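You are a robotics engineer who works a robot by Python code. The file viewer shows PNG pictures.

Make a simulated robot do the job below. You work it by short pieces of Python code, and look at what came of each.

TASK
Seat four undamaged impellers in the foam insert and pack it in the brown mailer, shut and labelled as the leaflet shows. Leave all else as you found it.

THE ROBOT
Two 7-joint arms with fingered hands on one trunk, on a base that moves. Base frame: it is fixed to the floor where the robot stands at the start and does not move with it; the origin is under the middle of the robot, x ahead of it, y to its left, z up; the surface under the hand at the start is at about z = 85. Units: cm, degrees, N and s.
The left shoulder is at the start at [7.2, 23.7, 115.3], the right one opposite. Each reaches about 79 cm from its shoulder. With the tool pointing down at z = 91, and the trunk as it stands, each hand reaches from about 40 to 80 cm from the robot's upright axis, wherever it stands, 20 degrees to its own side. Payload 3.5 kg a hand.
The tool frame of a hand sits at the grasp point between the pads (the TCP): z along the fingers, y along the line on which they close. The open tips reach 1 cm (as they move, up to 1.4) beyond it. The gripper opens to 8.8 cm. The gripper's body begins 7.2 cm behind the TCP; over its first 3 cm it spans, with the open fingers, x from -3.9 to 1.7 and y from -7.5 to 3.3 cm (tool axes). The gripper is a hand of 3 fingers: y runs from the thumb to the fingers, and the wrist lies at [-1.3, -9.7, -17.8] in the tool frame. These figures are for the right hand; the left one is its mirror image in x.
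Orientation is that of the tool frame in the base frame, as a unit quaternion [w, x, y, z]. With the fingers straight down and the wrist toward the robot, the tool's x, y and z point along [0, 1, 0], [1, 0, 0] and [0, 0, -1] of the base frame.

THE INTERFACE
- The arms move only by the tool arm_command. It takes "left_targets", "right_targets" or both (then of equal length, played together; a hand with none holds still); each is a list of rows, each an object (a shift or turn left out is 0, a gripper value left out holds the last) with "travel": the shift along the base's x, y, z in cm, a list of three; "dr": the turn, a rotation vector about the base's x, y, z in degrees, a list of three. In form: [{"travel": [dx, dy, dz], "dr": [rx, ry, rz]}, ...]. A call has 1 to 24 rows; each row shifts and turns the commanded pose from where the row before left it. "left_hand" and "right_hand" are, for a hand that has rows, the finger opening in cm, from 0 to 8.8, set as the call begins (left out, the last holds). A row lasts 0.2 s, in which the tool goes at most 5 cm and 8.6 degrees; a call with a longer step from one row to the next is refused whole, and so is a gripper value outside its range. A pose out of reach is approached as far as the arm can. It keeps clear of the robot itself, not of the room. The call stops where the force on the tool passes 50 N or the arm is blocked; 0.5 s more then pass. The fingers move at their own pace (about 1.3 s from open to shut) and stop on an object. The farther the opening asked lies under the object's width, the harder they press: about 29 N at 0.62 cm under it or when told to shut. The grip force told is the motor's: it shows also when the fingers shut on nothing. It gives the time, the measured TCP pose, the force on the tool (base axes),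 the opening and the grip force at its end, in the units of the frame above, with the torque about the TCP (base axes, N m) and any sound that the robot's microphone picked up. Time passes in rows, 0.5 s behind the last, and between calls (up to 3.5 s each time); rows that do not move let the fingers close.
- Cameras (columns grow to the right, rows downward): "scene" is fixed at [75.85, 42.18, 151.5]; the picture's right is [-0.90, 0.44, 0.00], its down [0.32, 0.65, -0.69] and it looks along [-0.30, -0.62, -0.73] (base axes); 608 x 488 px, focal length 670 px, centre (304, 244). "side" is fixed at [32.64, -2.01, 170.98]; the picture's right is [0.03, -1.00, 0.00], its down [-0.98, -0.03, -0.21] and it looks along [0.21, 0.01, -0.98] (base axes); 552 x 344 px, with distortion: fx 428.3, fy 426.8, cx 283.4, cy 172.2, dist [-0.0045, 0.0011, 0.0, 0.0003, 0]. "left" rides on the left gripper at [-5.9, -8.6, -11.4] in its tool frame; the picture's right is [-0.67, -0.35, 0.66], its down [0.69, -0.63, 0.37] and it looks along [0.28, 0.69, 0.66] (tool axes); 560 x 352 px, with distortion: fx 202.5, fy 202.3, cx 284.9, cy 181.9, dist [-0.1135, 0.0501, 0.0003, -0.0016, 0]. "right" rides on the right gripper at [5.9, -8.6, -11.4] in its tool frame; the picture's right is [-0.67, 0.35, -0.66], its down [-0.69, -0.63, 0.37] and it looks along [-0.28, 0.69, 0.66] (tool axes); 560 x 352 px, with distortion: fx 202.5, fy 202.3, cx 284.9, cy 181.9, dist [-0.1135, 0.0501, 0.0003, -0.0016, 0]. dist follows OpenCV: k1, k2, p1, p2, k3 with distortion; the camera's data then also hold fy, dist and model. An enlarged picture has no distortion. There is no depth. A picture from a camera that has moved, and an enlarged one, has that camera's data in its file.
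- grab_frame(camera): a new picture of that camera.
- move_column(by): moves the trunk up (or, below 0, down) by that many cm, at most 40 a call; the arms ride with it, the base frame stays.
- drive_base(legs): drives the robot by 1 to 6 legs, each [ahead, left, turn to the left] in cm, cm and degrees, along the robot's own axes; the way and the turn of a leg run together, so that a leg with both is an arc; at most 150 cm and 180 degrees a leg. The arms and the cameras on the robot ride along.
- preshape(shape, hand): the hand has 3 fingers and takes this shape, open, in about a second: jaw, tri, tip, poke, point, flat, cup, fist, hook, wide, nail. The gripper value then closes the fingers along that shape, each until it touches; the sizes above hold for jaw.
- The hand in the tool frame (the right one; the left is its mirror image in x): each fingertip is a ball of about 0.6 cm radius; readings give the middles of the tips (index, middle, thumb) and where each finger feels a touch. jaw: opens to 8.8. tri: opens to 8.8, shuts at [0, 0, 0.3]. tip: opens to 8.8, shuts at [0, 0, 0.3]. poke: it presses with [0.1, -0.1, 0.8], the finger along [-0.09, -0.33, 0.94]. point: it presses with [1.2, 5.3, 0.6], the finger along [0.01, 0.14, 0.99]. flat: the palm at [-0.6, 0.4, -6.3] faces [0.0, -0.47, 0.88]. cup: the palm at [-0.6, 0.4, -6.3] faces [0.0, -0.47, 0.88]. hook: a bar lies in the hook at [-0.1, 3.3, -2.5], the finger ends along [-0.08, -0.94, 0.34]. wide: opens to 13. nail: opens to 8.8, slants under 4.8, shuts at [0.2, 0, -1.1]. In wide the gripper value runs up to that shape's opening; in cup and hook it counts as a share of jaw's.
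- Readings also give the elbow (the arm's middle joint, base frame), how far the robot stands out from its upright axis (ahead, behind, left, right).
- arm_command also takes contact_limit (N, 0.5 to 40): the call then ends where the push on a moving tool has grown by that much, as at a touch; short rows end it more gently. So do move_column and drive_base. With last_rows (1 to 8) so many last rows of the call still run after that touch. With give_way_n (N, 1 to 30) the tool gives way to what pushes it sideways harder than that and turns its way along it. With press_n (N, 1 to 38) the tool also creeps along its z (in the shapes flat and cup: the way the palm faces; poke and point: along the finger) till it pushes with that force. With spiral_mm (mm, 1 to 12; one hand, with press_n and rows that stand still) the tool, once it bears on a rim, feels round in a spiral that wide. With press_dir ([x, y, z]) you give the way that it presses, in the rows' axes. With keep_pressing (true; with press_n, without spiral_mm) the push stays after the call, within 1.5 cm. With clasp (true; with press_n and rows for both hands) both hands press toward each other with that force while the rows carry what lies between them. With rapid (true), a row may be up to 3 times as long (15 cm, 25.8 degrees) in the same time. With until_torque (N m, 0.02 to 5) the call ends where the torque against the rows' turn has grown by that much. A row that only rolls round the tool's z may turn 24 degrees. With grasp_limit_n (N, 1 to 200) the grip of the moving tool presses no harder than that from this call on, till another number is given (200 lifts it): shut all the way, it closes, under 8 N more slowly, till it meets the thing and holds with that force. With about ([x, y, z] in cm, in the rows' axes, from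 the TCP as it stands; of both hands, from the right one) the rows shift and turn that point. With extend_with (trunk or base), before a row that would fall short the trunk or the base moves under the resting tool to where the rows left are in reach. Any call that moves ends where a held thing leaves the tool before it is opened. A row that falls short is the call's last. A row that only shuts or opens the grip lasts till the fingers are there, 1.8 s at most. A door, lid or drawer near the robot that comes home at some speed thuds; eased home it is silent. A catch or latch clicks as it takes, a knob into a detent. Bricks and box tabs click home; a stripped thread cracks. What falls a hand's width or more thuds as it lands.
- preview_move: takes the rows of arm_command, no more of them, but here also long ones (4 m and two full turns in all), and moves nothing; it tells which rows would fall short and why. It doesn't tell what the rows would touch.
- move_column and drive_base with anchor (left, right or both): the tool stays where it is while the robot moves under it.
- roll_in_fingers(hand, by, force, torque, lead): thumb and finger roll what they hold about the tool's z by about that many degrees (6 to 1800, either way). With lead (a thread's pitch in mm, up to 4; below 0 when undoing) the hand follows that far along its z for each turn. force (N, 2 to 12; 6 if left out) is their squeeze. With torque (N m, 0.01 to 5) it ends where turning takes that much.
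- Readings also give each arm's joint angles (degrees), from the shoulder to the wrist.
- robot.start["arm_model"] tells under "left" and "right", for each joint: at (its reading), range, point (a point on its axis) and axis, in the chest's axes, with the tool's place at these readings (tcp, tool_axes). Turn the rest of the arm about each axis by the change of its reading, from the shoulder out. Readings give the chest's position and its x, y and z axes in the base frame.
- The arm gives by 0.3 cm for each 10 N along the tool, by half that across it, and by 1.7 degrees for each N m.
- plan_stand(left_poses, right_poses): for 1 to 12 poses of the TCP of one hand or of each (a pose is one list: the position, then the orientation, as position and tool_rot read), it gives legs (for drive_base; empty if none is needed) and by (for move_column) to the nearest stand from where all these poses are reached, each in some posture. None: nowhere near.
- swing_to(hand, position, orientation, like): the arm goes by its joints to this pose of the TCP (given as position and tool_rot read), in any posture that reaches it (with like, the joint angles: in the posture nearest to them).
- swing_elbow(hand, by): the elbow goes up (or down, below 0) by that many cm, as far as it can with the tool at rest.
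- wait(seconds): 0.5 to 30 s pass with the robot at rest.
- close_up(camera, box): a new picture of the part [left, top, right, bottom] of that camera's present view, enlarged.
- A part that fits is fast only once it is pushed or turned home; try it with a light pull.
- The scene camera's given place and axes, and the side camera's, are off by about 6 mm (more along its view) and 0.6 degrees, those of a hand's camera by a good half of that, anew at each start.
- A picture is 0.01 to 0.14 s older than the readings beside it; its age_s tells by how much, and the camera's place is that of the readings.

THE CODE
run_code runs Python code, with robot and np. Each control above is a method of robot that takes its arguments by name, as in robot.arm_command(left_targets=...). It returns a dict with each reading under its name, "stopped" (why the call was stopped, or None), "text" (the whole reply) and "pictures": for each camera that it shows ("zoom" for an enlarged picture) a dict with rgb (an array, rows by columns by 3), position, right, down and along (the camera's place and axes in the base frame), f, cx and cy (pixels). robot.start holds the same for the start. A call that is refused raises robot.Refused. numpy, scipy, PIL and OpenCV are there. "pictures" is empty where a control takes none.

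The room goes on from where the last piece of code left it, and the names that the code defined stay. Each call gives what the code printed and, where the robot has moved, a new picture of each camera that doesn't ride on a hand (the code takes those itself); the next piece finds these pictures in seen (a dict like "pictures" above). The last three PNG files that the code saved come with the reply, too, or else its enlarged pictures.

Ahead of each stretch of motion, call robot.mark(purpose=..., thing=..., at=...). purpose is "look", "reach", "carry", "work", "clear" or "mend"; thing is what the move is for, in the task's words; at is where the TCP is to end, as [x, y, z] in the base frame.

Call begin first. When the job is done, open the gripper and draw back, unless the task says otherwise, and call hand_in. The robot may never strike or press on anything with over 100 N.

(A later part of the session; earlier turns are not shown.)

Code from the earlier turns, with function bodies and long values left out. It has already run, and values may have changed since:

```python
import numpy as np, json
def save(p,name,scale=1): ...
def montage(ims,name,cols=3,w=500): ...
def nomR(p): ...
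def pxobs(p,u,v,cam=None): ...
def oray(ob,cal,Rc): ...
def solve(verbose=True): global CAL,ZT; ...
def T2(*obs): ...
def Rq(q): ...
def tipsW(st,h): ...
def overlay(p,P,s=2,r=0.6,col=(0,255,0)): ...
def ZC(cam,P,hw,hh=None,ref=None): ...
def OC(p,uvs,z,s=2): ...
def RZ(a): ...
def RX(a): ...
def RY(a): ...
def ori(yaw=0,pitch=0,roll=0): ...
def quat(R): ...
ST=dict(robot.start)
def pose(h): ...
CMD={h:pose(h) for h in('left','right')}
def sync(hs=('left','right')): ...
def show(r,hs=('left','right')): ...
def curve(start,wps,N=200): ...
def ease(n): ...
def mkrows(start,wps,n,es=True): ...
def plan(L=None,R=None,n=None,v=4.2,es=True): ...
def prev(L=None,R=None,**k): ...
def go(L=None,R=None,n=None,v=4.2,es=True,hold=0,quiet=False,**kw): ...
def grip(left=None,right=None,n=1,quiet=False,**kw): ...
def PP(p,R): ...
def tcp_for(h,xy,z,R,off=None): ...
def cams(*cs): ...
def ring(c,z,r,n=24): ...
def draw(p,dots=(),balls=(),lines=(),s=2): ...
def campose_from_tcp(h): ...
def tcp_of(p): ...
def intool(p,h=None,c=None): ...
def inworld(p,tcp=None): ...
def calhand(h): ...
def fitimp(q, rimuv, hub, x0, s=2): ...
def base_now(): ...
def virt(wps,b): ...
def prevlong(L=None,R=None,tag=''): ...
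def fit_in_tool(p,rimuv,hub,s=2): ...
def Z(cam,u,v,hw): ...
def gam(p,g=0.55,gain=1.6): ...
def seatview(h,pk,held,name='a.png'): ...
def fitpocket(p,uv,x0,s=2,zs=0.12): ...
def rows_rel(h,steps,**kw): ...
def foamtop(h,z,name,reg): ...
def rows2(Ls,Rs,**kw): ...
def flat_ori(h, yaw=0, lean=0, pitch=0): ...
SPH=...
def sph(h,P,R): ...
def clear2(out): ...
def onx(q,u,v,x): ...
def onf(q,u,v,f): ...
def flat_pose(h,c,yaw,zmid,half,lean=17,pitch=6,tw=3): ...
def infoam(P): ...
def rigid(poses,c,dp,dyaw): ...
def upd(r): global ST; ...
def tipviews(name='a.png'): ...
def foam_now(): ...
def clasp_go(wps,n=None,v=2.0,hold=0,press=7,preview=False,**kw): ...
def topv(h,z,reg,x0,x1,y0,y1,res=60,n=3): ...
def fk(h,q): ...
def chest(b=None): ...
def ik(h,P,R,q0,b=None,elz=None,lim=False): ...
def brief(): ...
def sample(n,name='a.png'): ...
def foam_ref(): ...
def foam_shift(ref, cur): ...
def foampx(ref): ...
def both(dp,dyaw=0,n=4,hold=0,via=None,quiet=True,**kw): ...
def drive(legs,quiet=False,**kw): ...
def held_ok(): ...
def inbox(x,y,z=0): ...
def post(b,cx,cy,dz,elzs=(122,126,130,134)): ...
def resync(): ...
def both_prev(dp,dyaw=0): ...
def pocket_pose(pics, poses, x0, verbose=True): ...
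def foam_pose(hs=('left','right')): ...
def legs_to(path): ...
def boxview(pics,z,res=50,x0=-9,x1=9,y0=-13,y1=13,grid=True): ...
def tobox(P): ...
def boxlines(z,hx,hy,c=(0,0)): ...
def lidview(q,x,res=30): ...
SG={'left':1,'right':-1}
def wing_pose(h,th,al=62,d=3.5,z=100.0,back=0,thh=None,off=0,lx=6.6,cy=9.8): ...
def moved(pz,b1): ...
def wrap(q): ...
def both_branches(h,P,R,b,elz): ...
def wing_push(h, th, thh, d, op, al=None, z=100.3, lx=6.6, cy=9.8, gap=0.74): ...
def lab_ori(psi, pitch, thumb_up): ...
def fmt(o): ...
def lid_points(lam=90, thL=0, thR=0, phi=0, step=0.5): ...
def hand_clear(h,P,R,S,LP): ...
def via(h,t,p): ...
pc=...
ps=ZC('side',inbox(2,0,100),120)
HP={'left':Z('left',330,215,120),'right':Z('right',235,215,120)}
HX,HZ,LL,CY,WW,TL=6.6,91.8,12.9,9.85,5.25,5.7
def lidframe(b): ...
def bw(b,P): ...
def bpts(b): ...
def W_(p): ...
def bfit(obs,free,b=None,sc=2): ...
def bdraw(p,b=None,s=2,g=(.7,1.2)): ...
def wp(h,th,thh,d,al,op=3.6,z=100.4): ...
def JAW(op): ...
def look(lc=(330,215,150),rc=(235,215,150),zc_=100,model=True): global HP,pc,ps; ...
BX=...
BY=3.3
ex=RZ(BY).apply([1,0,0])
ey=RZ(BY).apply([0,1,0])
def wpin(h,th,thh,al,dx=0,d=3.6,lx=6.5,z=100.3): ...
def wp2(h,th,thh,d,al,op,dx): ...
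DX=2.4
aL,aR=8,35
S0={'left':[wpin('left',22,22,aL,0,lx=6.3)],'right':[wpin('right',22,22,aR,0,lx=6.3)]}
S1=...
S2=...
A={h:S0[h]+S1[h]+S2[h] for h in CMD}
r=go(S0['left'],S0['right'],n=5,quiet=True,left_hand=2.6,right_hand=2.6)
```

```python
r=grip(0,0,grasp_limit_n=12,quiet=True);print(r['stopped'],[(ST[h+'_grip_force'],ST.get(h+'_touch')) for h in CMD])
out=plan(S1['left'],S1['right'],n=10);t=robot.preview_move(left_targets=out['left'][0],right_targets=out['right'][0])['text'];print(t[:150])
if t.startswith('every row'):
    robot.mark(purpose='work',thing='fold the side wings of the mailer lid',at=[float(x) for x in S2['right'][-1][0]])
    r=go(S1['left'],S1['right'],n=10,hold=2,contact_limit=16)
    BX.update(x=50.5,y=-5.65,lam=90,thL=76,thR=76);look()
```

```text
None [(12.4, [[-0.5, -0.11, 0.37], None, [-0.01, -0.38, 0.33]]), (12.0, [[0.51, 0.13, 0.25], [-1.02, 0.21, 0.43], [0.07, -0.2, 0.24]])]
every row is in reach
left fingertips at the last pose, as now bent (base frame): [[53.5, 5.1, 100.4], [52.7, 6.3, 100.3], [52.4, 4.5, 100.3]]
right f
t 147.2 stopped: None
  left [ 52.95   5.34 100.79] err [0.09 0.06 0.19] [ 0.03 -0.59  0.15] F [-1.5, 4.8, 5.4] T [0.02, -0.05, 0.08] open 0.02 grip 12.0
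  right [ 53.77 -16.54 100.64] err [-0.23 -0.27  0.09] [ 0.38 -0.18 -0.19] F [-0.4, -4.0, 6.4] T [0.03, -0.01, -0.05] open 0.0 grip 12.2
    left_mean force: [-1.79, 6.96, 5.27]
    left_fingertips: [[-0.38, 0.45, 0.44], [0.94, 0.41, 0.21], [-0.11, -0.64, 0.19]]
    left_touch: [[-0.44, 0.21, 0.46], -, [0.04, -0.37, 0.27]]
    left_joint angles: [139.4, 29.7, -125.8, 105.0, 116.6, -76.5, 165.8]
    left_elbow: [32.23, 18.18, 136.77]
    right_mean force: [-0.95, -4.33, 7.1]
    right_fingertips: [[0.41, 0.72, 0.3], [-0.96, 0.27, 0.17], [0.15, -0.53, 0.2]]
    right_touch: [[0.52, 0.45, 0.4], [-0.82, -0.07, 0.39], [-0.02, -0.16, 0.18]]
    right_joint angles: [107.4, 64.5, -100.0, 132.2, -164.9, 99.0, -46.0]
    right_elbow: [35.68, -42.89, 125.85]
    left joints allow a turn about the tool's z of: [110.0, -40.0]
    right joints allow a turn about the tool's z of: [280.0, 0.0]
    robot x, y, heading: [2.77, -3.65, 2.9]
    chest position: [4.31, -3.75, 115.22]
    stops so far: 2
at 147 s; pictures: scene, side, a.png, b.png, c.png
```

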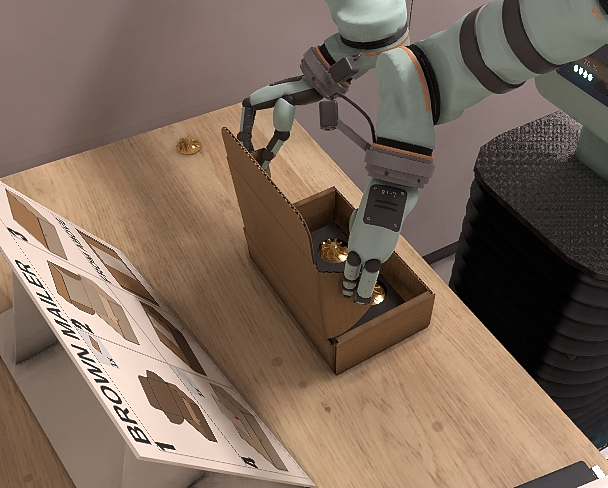

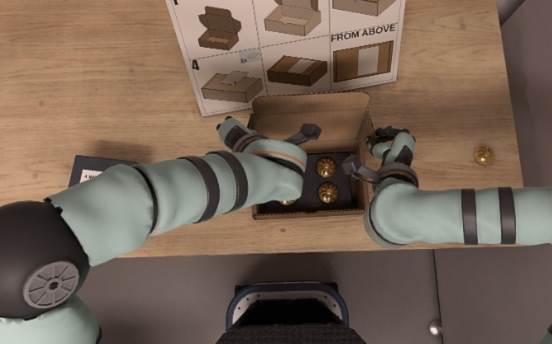

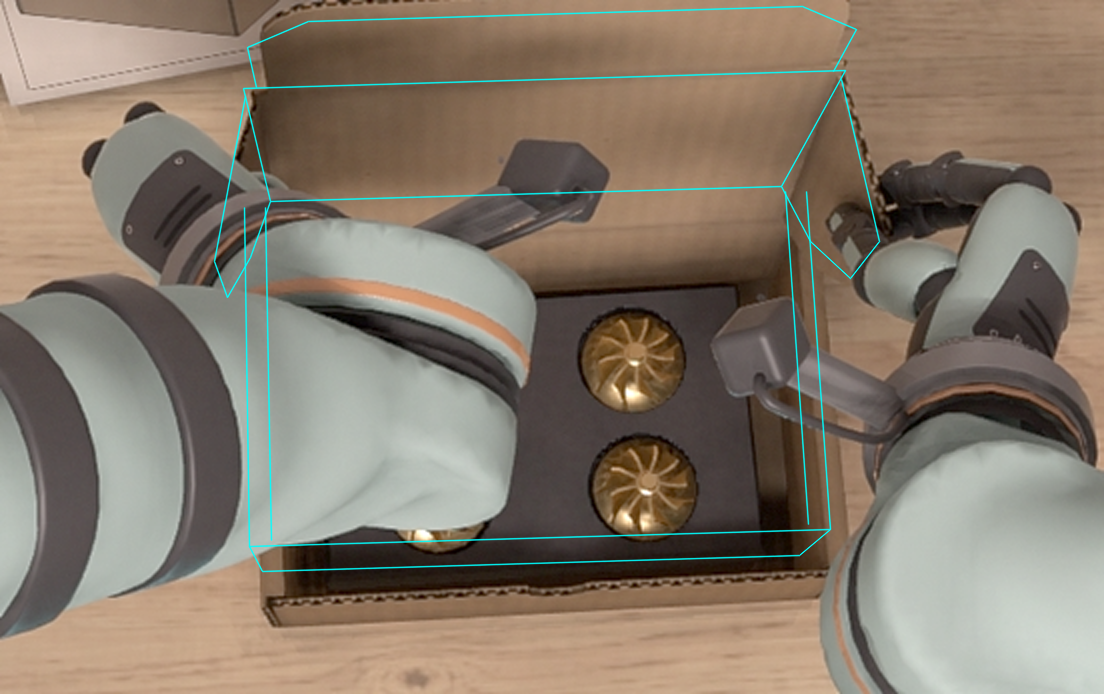

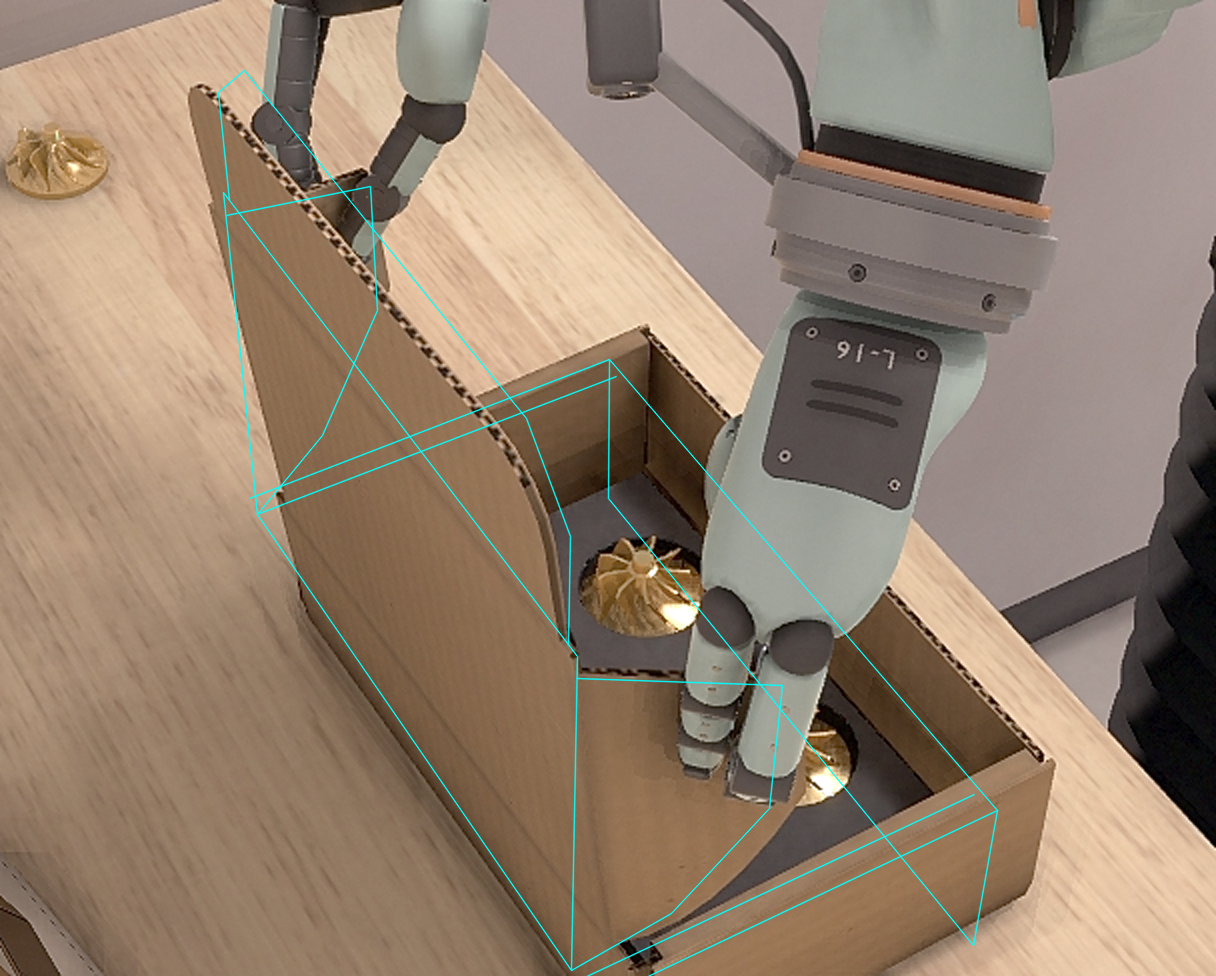

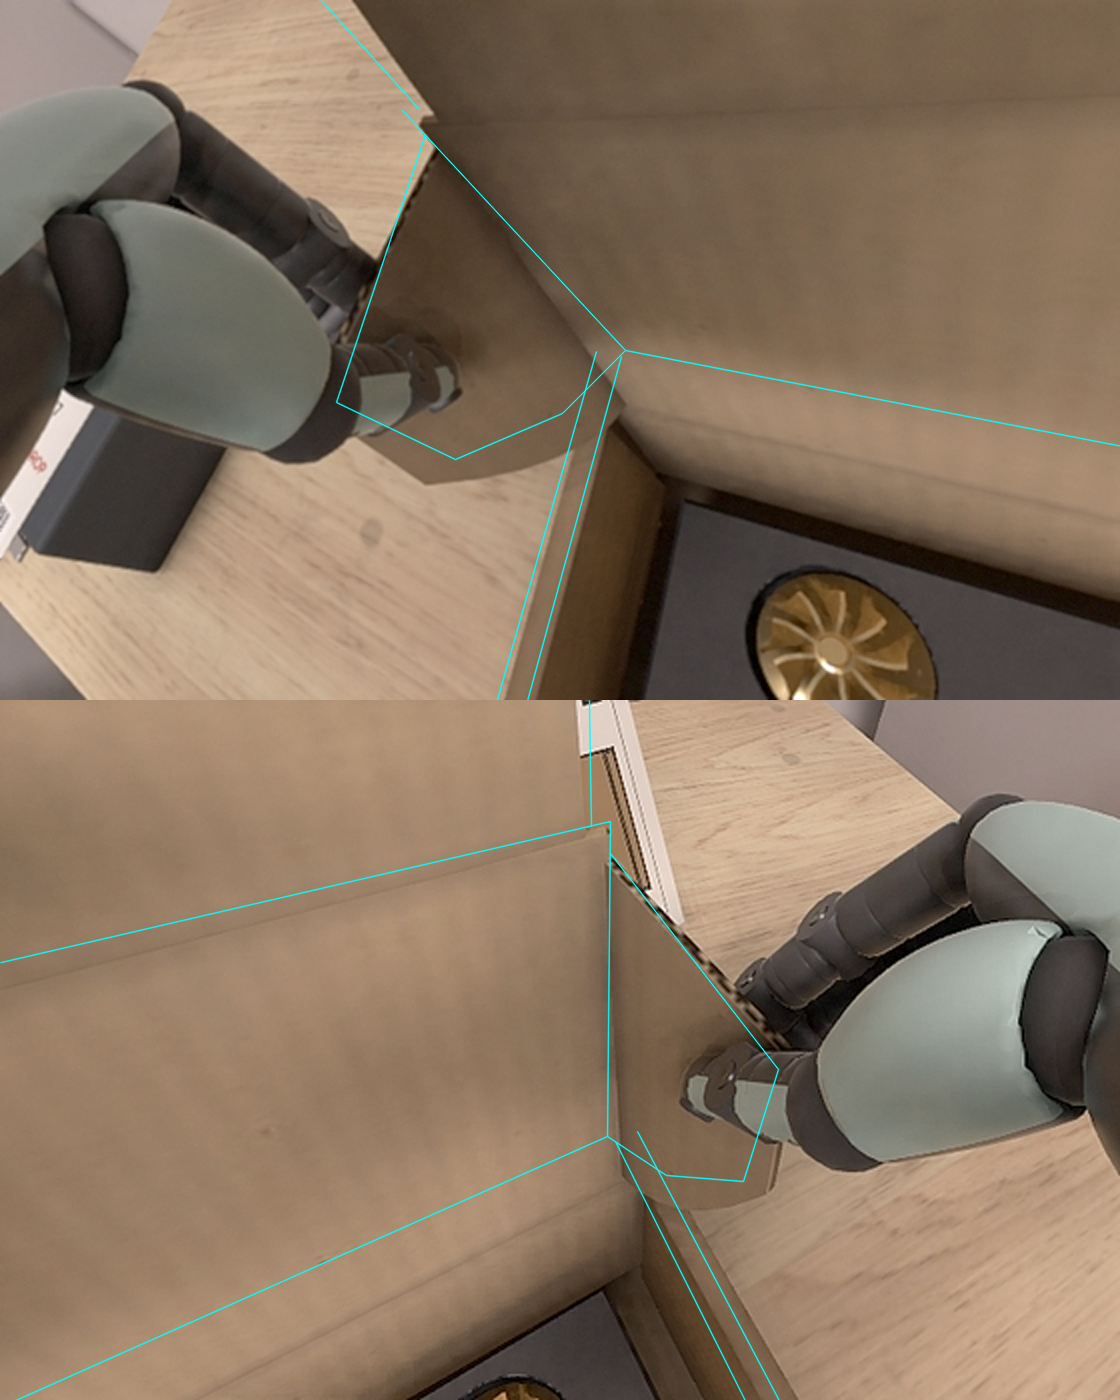

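```python
B2=bfit([(ps,dict(FL=(266,601),FbL=(273,627),lidL=(254,88))),(pc,dict(FL=(1050,760),FR=(645,328),FbL=(1028,892),lidL=(574,653),lidR=(212,203),tipR=(364,172),lowR=(386,285))),(HP['left'],dict(hingeL=(622,410),rootL=(436,148),lidL=(423,120),lowL=(428,483))),(HP['right'],dict(lidR=(605,128),rootR=(612,160),lowR=(772,492),hingeR=(622,478)))],['x','y','yaw','lam','thL','thR'],{**BX,'x':48.5,'lam':101,'thL':70,'thR':70})
a=ZC('scene',bw(B2,[6.5,10.5,90]),45);b=ZC('scene',bw(B2,[6.5,-10.5,90]),45);c=ZC('side',bw(B2,[5,-10,92]),35)
montage([bdraw(a,B2),bdraw(b,B2),bdraw(c,B2)],'a.png',3,480)
save(bdraw(pc,B2),'b.png');save(np.vstack([bdraw(HP['left'],B2),bdraw(HP['right'],B2)]),'c.png')
```

```text
{'x': 48.62, 'y': -6.17, 'yaw': 4.64, 'lam': 99.38, 'thL': 70.68, 'thR': 78.03, 'phi': 0} [0.11 0.19 0.16 0.23 0.19 0.4  0.03 0.2  0.22 0.31 0.3  0.04 0.16 0.35 0.3  0.26 0.06 0.43]
at 147 s; pictures: a.png, b.png, c.png
```

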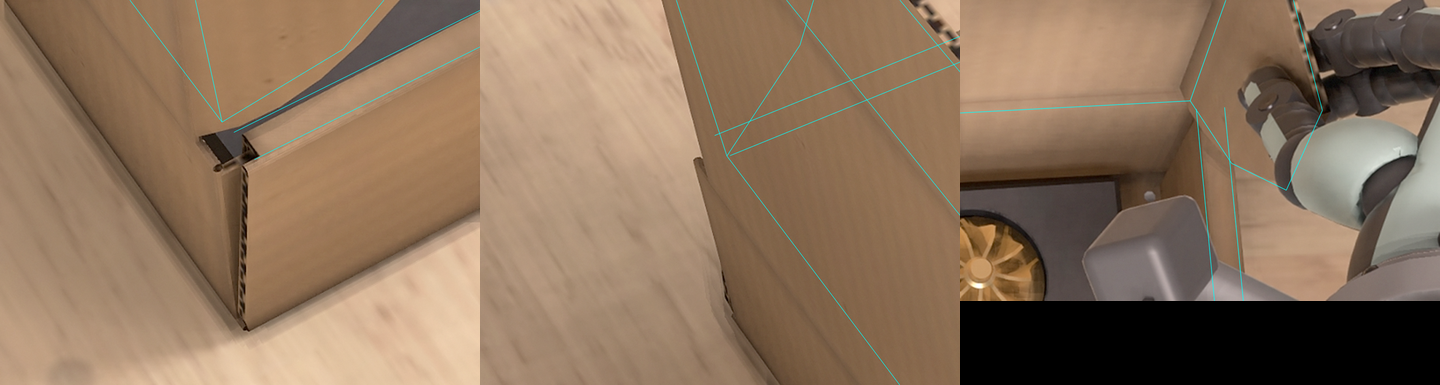

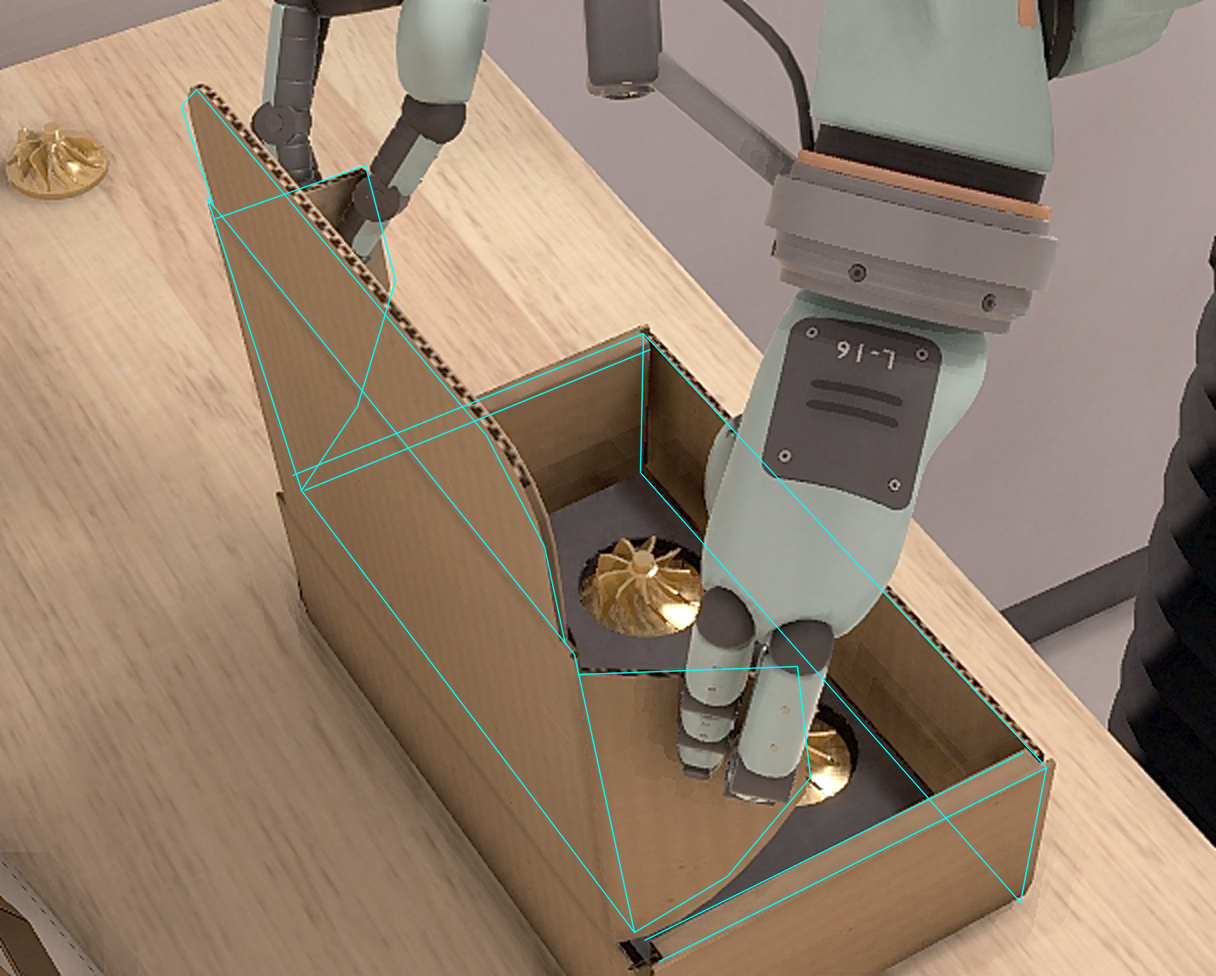

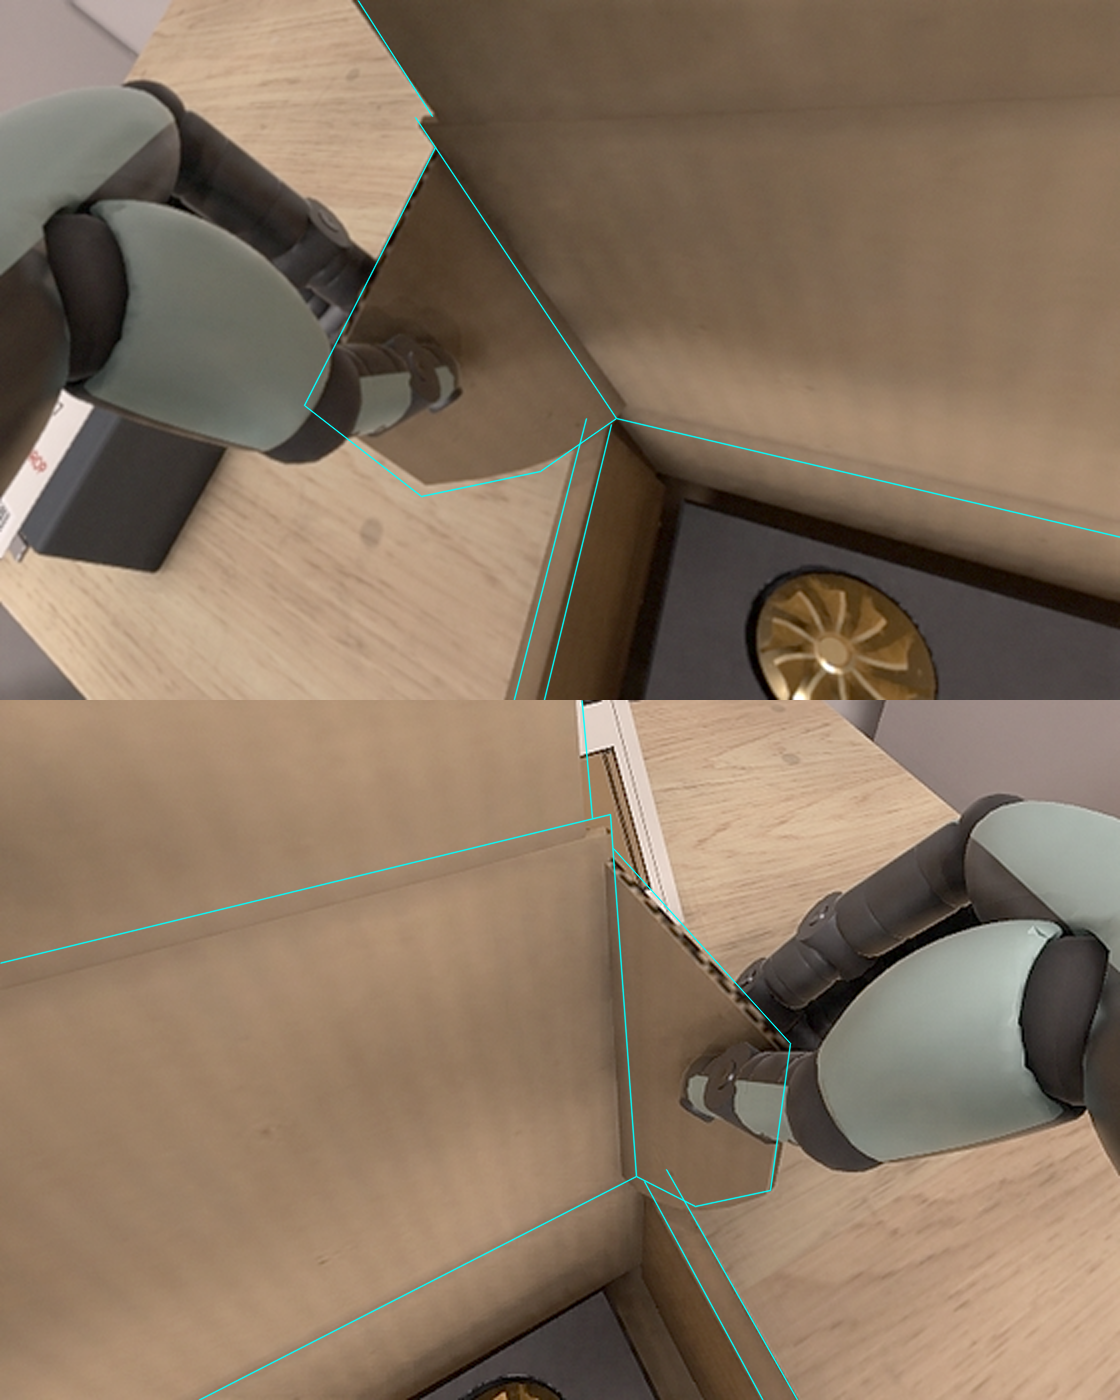

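```python
def lidframe(b):
    l=np.radians(b['lam']);t=np.radians(b.get('bt',0));return np.array([HX+6.45*np.sin(t),0,HZ-6.45+6.45*np.cos(t)]),np.array([-np.cos(l),0,np.sin(l)]),np.array([-np.sin(l),0,-np.cos(l)])
HZ=91.65
B2=bfit([(ps,dict(FL=(266,601),FbL=(273,627),lidL=(254,88))),(pc,dict(FL=(1050,760),FR=(645,328),FbL=(1028,892),lidL=(574,653),lidR=(212,203),tipR=(364,172),lowR=(386,285))),(a,dict(BL=(258*1216/480,160*1216/480),hingeL=(203*1216/480,132*1216/480))),(HP['left'],dict(hingeL=(622,410),rootL=(436,148),lidL=(423,120),lowL=(428,483))),(HP['right'],dict(lidR=(605,128),rootR=(612,160),lowR=(772,492),hingeR=(622,478)))],['x','y','yaw','lam','thL','thR','bt'],{**B2,'bt':5})
o=bpts(B2)
for h,k in(('left','L'),('right','R')):
    H,a_,nin=lidframe(B2);th=np.radians(B2['th'+k]);s=SG[h];Y=np.array([0,1.,0]);u=s*Y*np.cos(th)+nin*np.sin(th);n=s*Y*np.sin(th)-nin*np.cos(th)
    for t in tipsW(ST,h):
        w=RZ(-B2['yaw']).apply(t-[B2['x'],B2['y'],0])-H-s*CY*Y;print(h,'d,n,s',np.round([w@u,w@n,w@a_],2))
```

```text
{'x': 48.47, 'y': -6.18, 'yaw': 4.43, 'lam': 97.73, 'thL': 68.78, 'thR': 76.45, 'phi': 0, 'bt': 4.21} [0.22 0.15 0.16 0.18 0.16 0.32 0.09 0.12 0.08 0.1  0.07 0.08 0.05 0.06 0.07 0.1  0.23 0.16 0.11 0.39]
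left d,n,s [2.59 0.43 8.55]
left d,n,s [3.86 0.85 8.45]
left d,n,s [ 3.26 -0.5   8.63]
right d,n,s [3.14 0.44 8.68]
right d,n,s [4.31 0.52 7.84]
right d,n,s [ 3.86 -0.6   8.49]
at 147 s; pictures: none, as the robot has not moved
```

```python
def wingframe(b,h):
    H,a_,nin=lidframe(b);th=np.radians(b['th'+h[0].upper()]);s=SG[h];Y=np.array([0,1.,0]);Rb=RZ(b['yaw'])
    return bw(b,H+s*CY*Y),np.stack([Rb.apply(s*Y*np.cos(th)+nin*np.sin(th)),Rb.apply(s*Y*np.sin(th)-nin*np.cos(th)),Rb.apply(a_)])
def towing(b,h,P): O_,M=wingframe(b,h);return M@(P-O_)
def fromwing(b,h,dns): O_,M=wingframe(b,h);return O_+np.array(dns)@M
S={}
for h in CMD:
    c0=towing(B2,h,CMD[h][0]+CMD[h][1].apply([0,0,.3]));S[h]=[]
    for f in(.5,1):
        b={**B2,'bt':B2['bt']*(1-f),'lam':B2['lam']+(89-B2['lam'])*f,'thL':B2['thL']+(82-B2['thL'])*f,'thR':B2['thR']+(84-B2['thR'])*f}
        P=fromwing(b,h,c0+[0,0,0.25*f])-CMD[h][1].apply([0,0,.3]);S[h].append((P,CMD[h][1]))
    print(h,c0,S[h][-1][0]-CMD[h][0])
out=plan(S['left'],S['right'],n=5);t=robot.preview_move(left_targets=out['left'][0],right_targets=out['right'][0])['text'];print(t[:250],clear2(out))
```

```text
left [3.17 0.06 8.35] [-1.91 -0.85 -0.11]
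right [ 3.38 -0.27  8.29] [-1.84  0.3  -0.17]
every row is in reach
left fingertips at the last pose, as now bent (base frame): [[51.7, 4.5, 100.2], [50.6, 5.2, 100.2], [50.7, 3.7, 100.3]]
right fingertips at the last pose, as now bent (base frame): [[53.0, -16.2, 100.3], [51.8, -16.7, 99.6], [5 [2.9 2.8 2.6 2.3 2.  1.9]
at 147 s; pictures: scene, side
```

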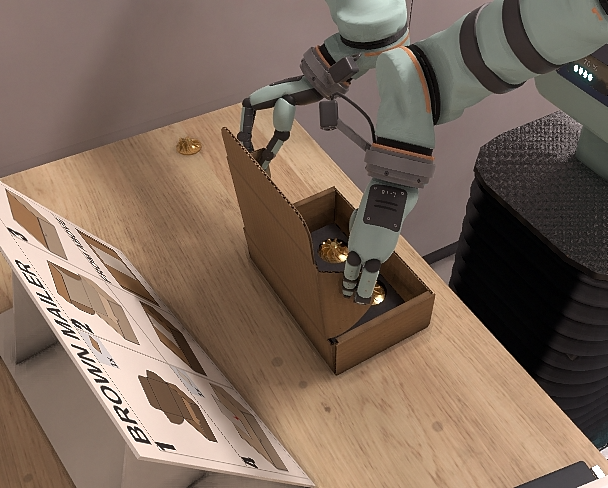

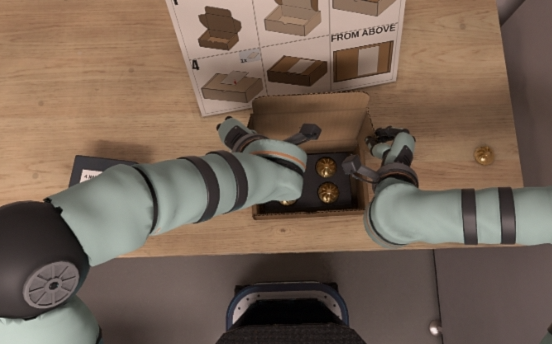

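```python
r=go(S['left'],S['right'],n=5,hold=2,contact_limit=18)
BX={**B2,'bt':0,'lam':89,'thL':82,'thR':84};look()
```

```text
t 148.8 stopped: None
  left [ 51.21   4.46 100.62] err [0.26 0.04 0.13] [ 0.28 -0.55  0.27] F [0.6, 5.6, 1.1] T [0.01, -0.06, 0.12] open 0.05 grip 12.0
  right [ 52.17 -16.36 100.36] err [ 0.01 -0.4  -0.02] [ 0.23 -0.2  -0.5 ] F [1.8, -6.8, -0.1] T [-0.04, -0.05, -0.21] open 0.0 grip 12.4
    left_mean force: [0.05, 6.34, 0.82]
    left_fingertips: [[-0.19, 0.59, 0.45], [0.86, 0.4, 0.17], [-0.14, -0.7, 0.2]]
    left_touch: [[-0.46, 0.45, 0.51], -, [-0.02, -0.46, 0.21]]
    left_joint angles: [141.6, 28.7, -125.4, 108.4, 117.5, -76.5, 169.3]
    left_elbow: [31.42, 17.67, 137.38]
    right_mean force: [1.39, -6.29, 0.6]
    right_fingertips: [[0.61, 0.69, 0.44], [-0.92, 0.3, 0.27], [0.13, -0.61, 0.3]]
    right_touch: [[0.66, 0.45, 0.47], [-0.69, -0.01, 0.59], [-0.07, -0.16, 0.23]]
    right_joint angles: [113.0, 63.3, -105.9, 135.8, -164.0, 99.2, -40.2]
    right_elbow: [35.31, -41.76, 127.6]
    left joints allow a turn about the tool's z of: [360.0, -40.0]
    right joints allow a turn about the tool's z of: [240.0, 0.0]
    robot x, y, heading: [2.77, -3.65, 2.9]
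    chest position: [4.58, -3.86, 114.91]
    stops so far: 2
at 149 s; pictures: scene, side, a.png, b.png, c.png
```

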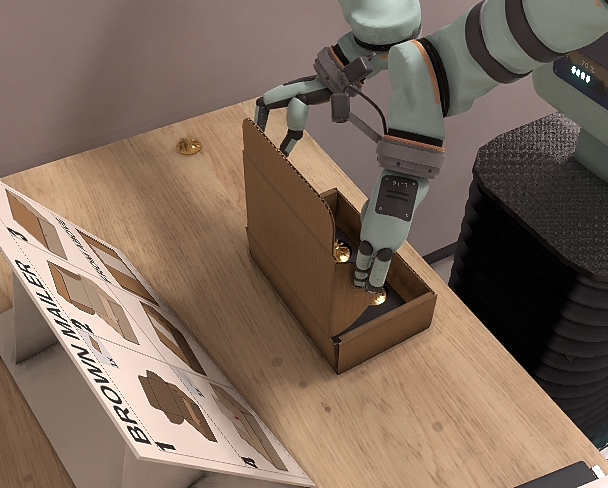

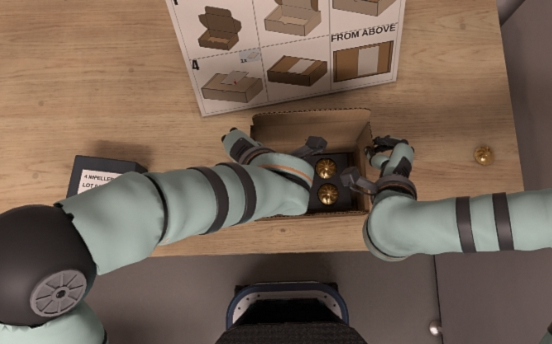

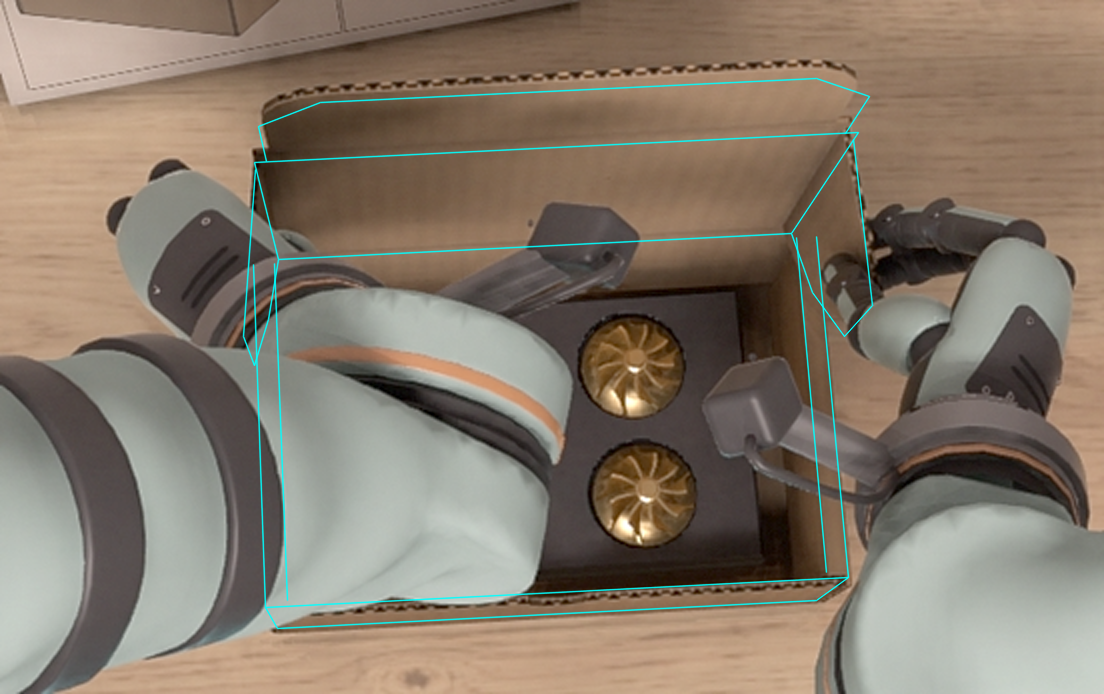

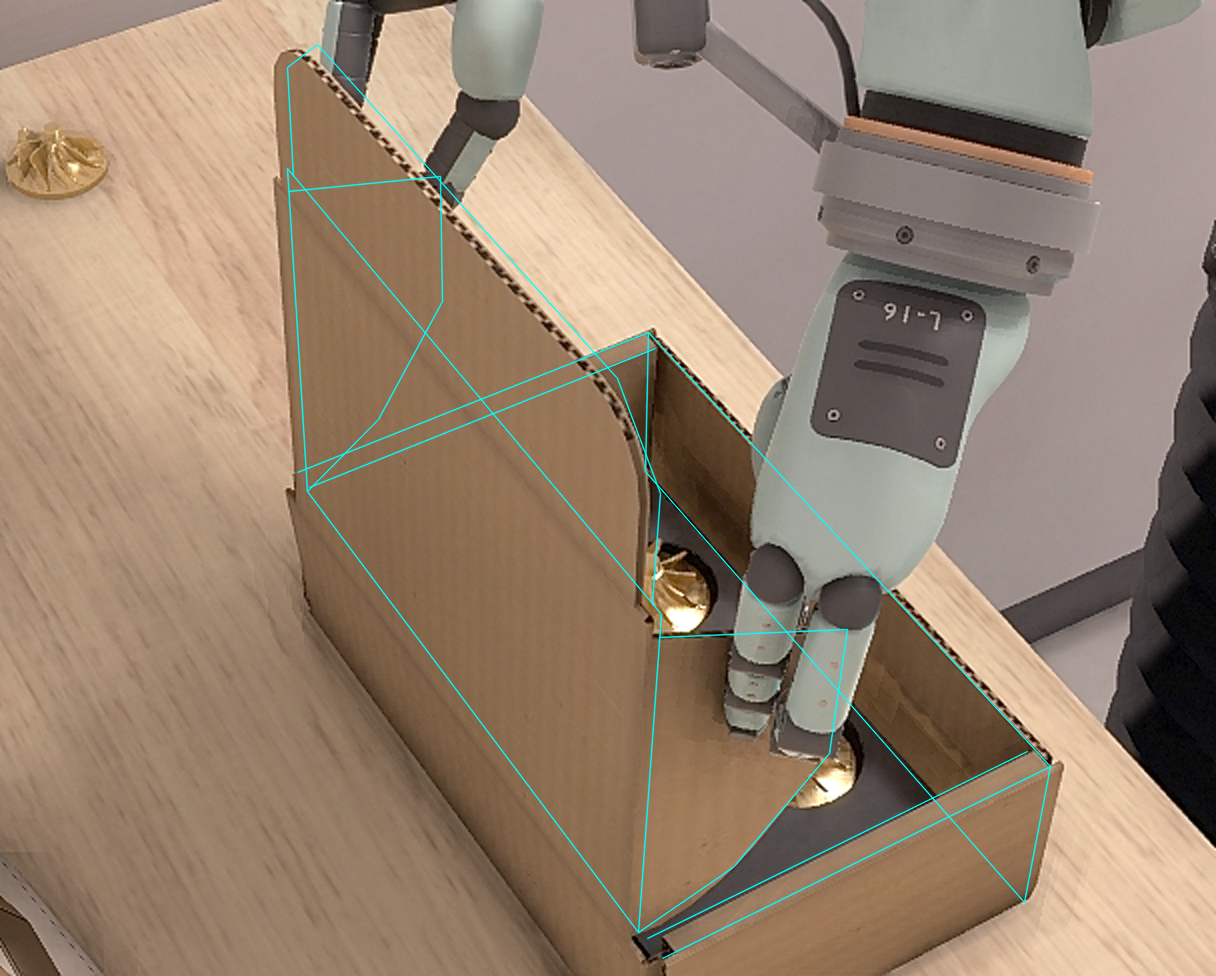

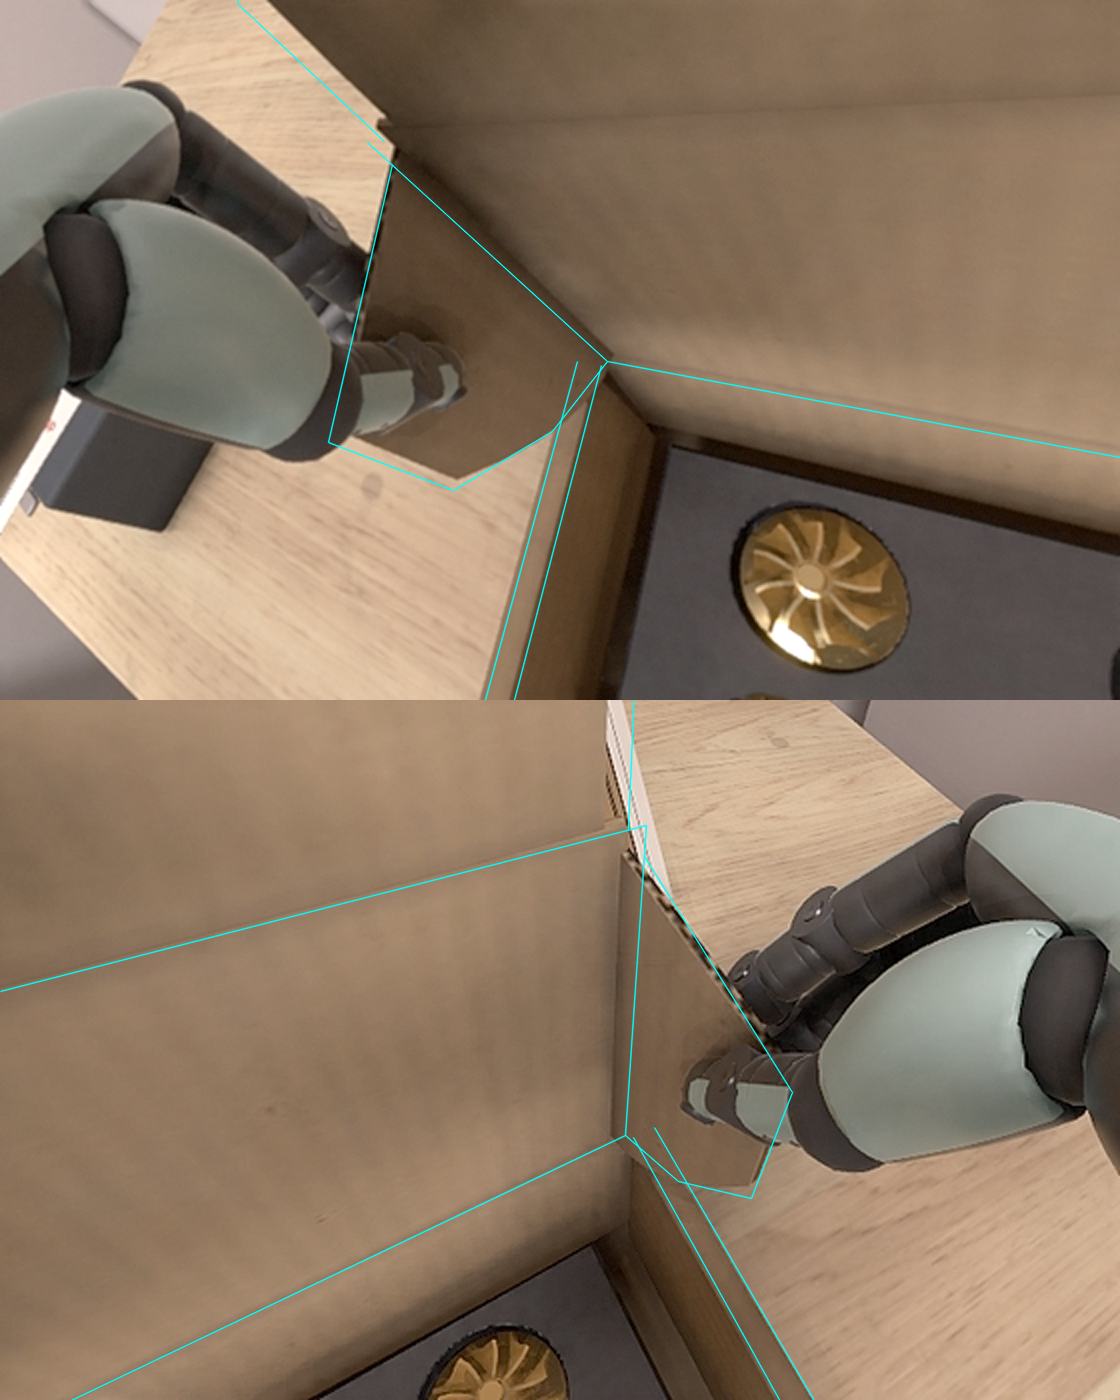

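```python
r=grip(3.0,3.0,n=2)
BX={**B2,'x':48.3,'bt':3,'lam':90,'thL':57,'thR':59};look()
```

```text
t 150.7 stopped: None
  left [ 50.96   4.35 100.49] err [ 0.01 -0.07 -0.  ] [ 0.19 -0.53 -0.1 ] F [1.3, 1.4, 0.7] T [0.03, 0.01, 0.06] open 3.04 grip 0.0
  right [ 52.14 -16.13 100.43] err [-0.02 -0.17  0.05] [ 0.29  0.06 -0.2 ] F [-1.0, -1.7, -0.4] T [-0.03, -0.02, -0.04] open 3.02 grip 0.0
    left_mean force: [0.38, 2.54, 0.99]
    left_fingertips: [[-0.52, 2.37, 0.4], [0.98, 2.23, 0.38], [0.01, -2.17, 0.24]]
    left_touch: [[-0.56, 1.9, 0.37], -, -]
    left_joint angles: [141.6, 28.7, -125.3, 108.4, 117.4, -76.4, 169.1]
    left_elbow: [31.42, 17.67, 137.38]
    right_mean force: [0.17, -2.75, 0.44]
    right_fingertips: [[0.45, 2.21, 0.4], [-0.86, 2.21, 0.28], [0.0, -2.17, 0.34]]
    right_touch: [[0.64, 1.82, 0.44], -, -]
    right_joint angles: [112.9, 63.2, -105.7, 135.8, -163.9, 98.8, -40.3]
    right_elbow: [35.31, -41.76, 127.6]
    left joints allow a turn about the tool's z of: [360.0, -40.0]
    right joints allow a turn about the tool's z of: [240.0, 0.0]
    robot x, y, heading: [2.77, -3.65, 2.9]
    chest position: [4.57, -3.84, 114.92]
    stops so far: 2
at 151 s; pictures: scene, side, a.png, b.png, c.png
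```

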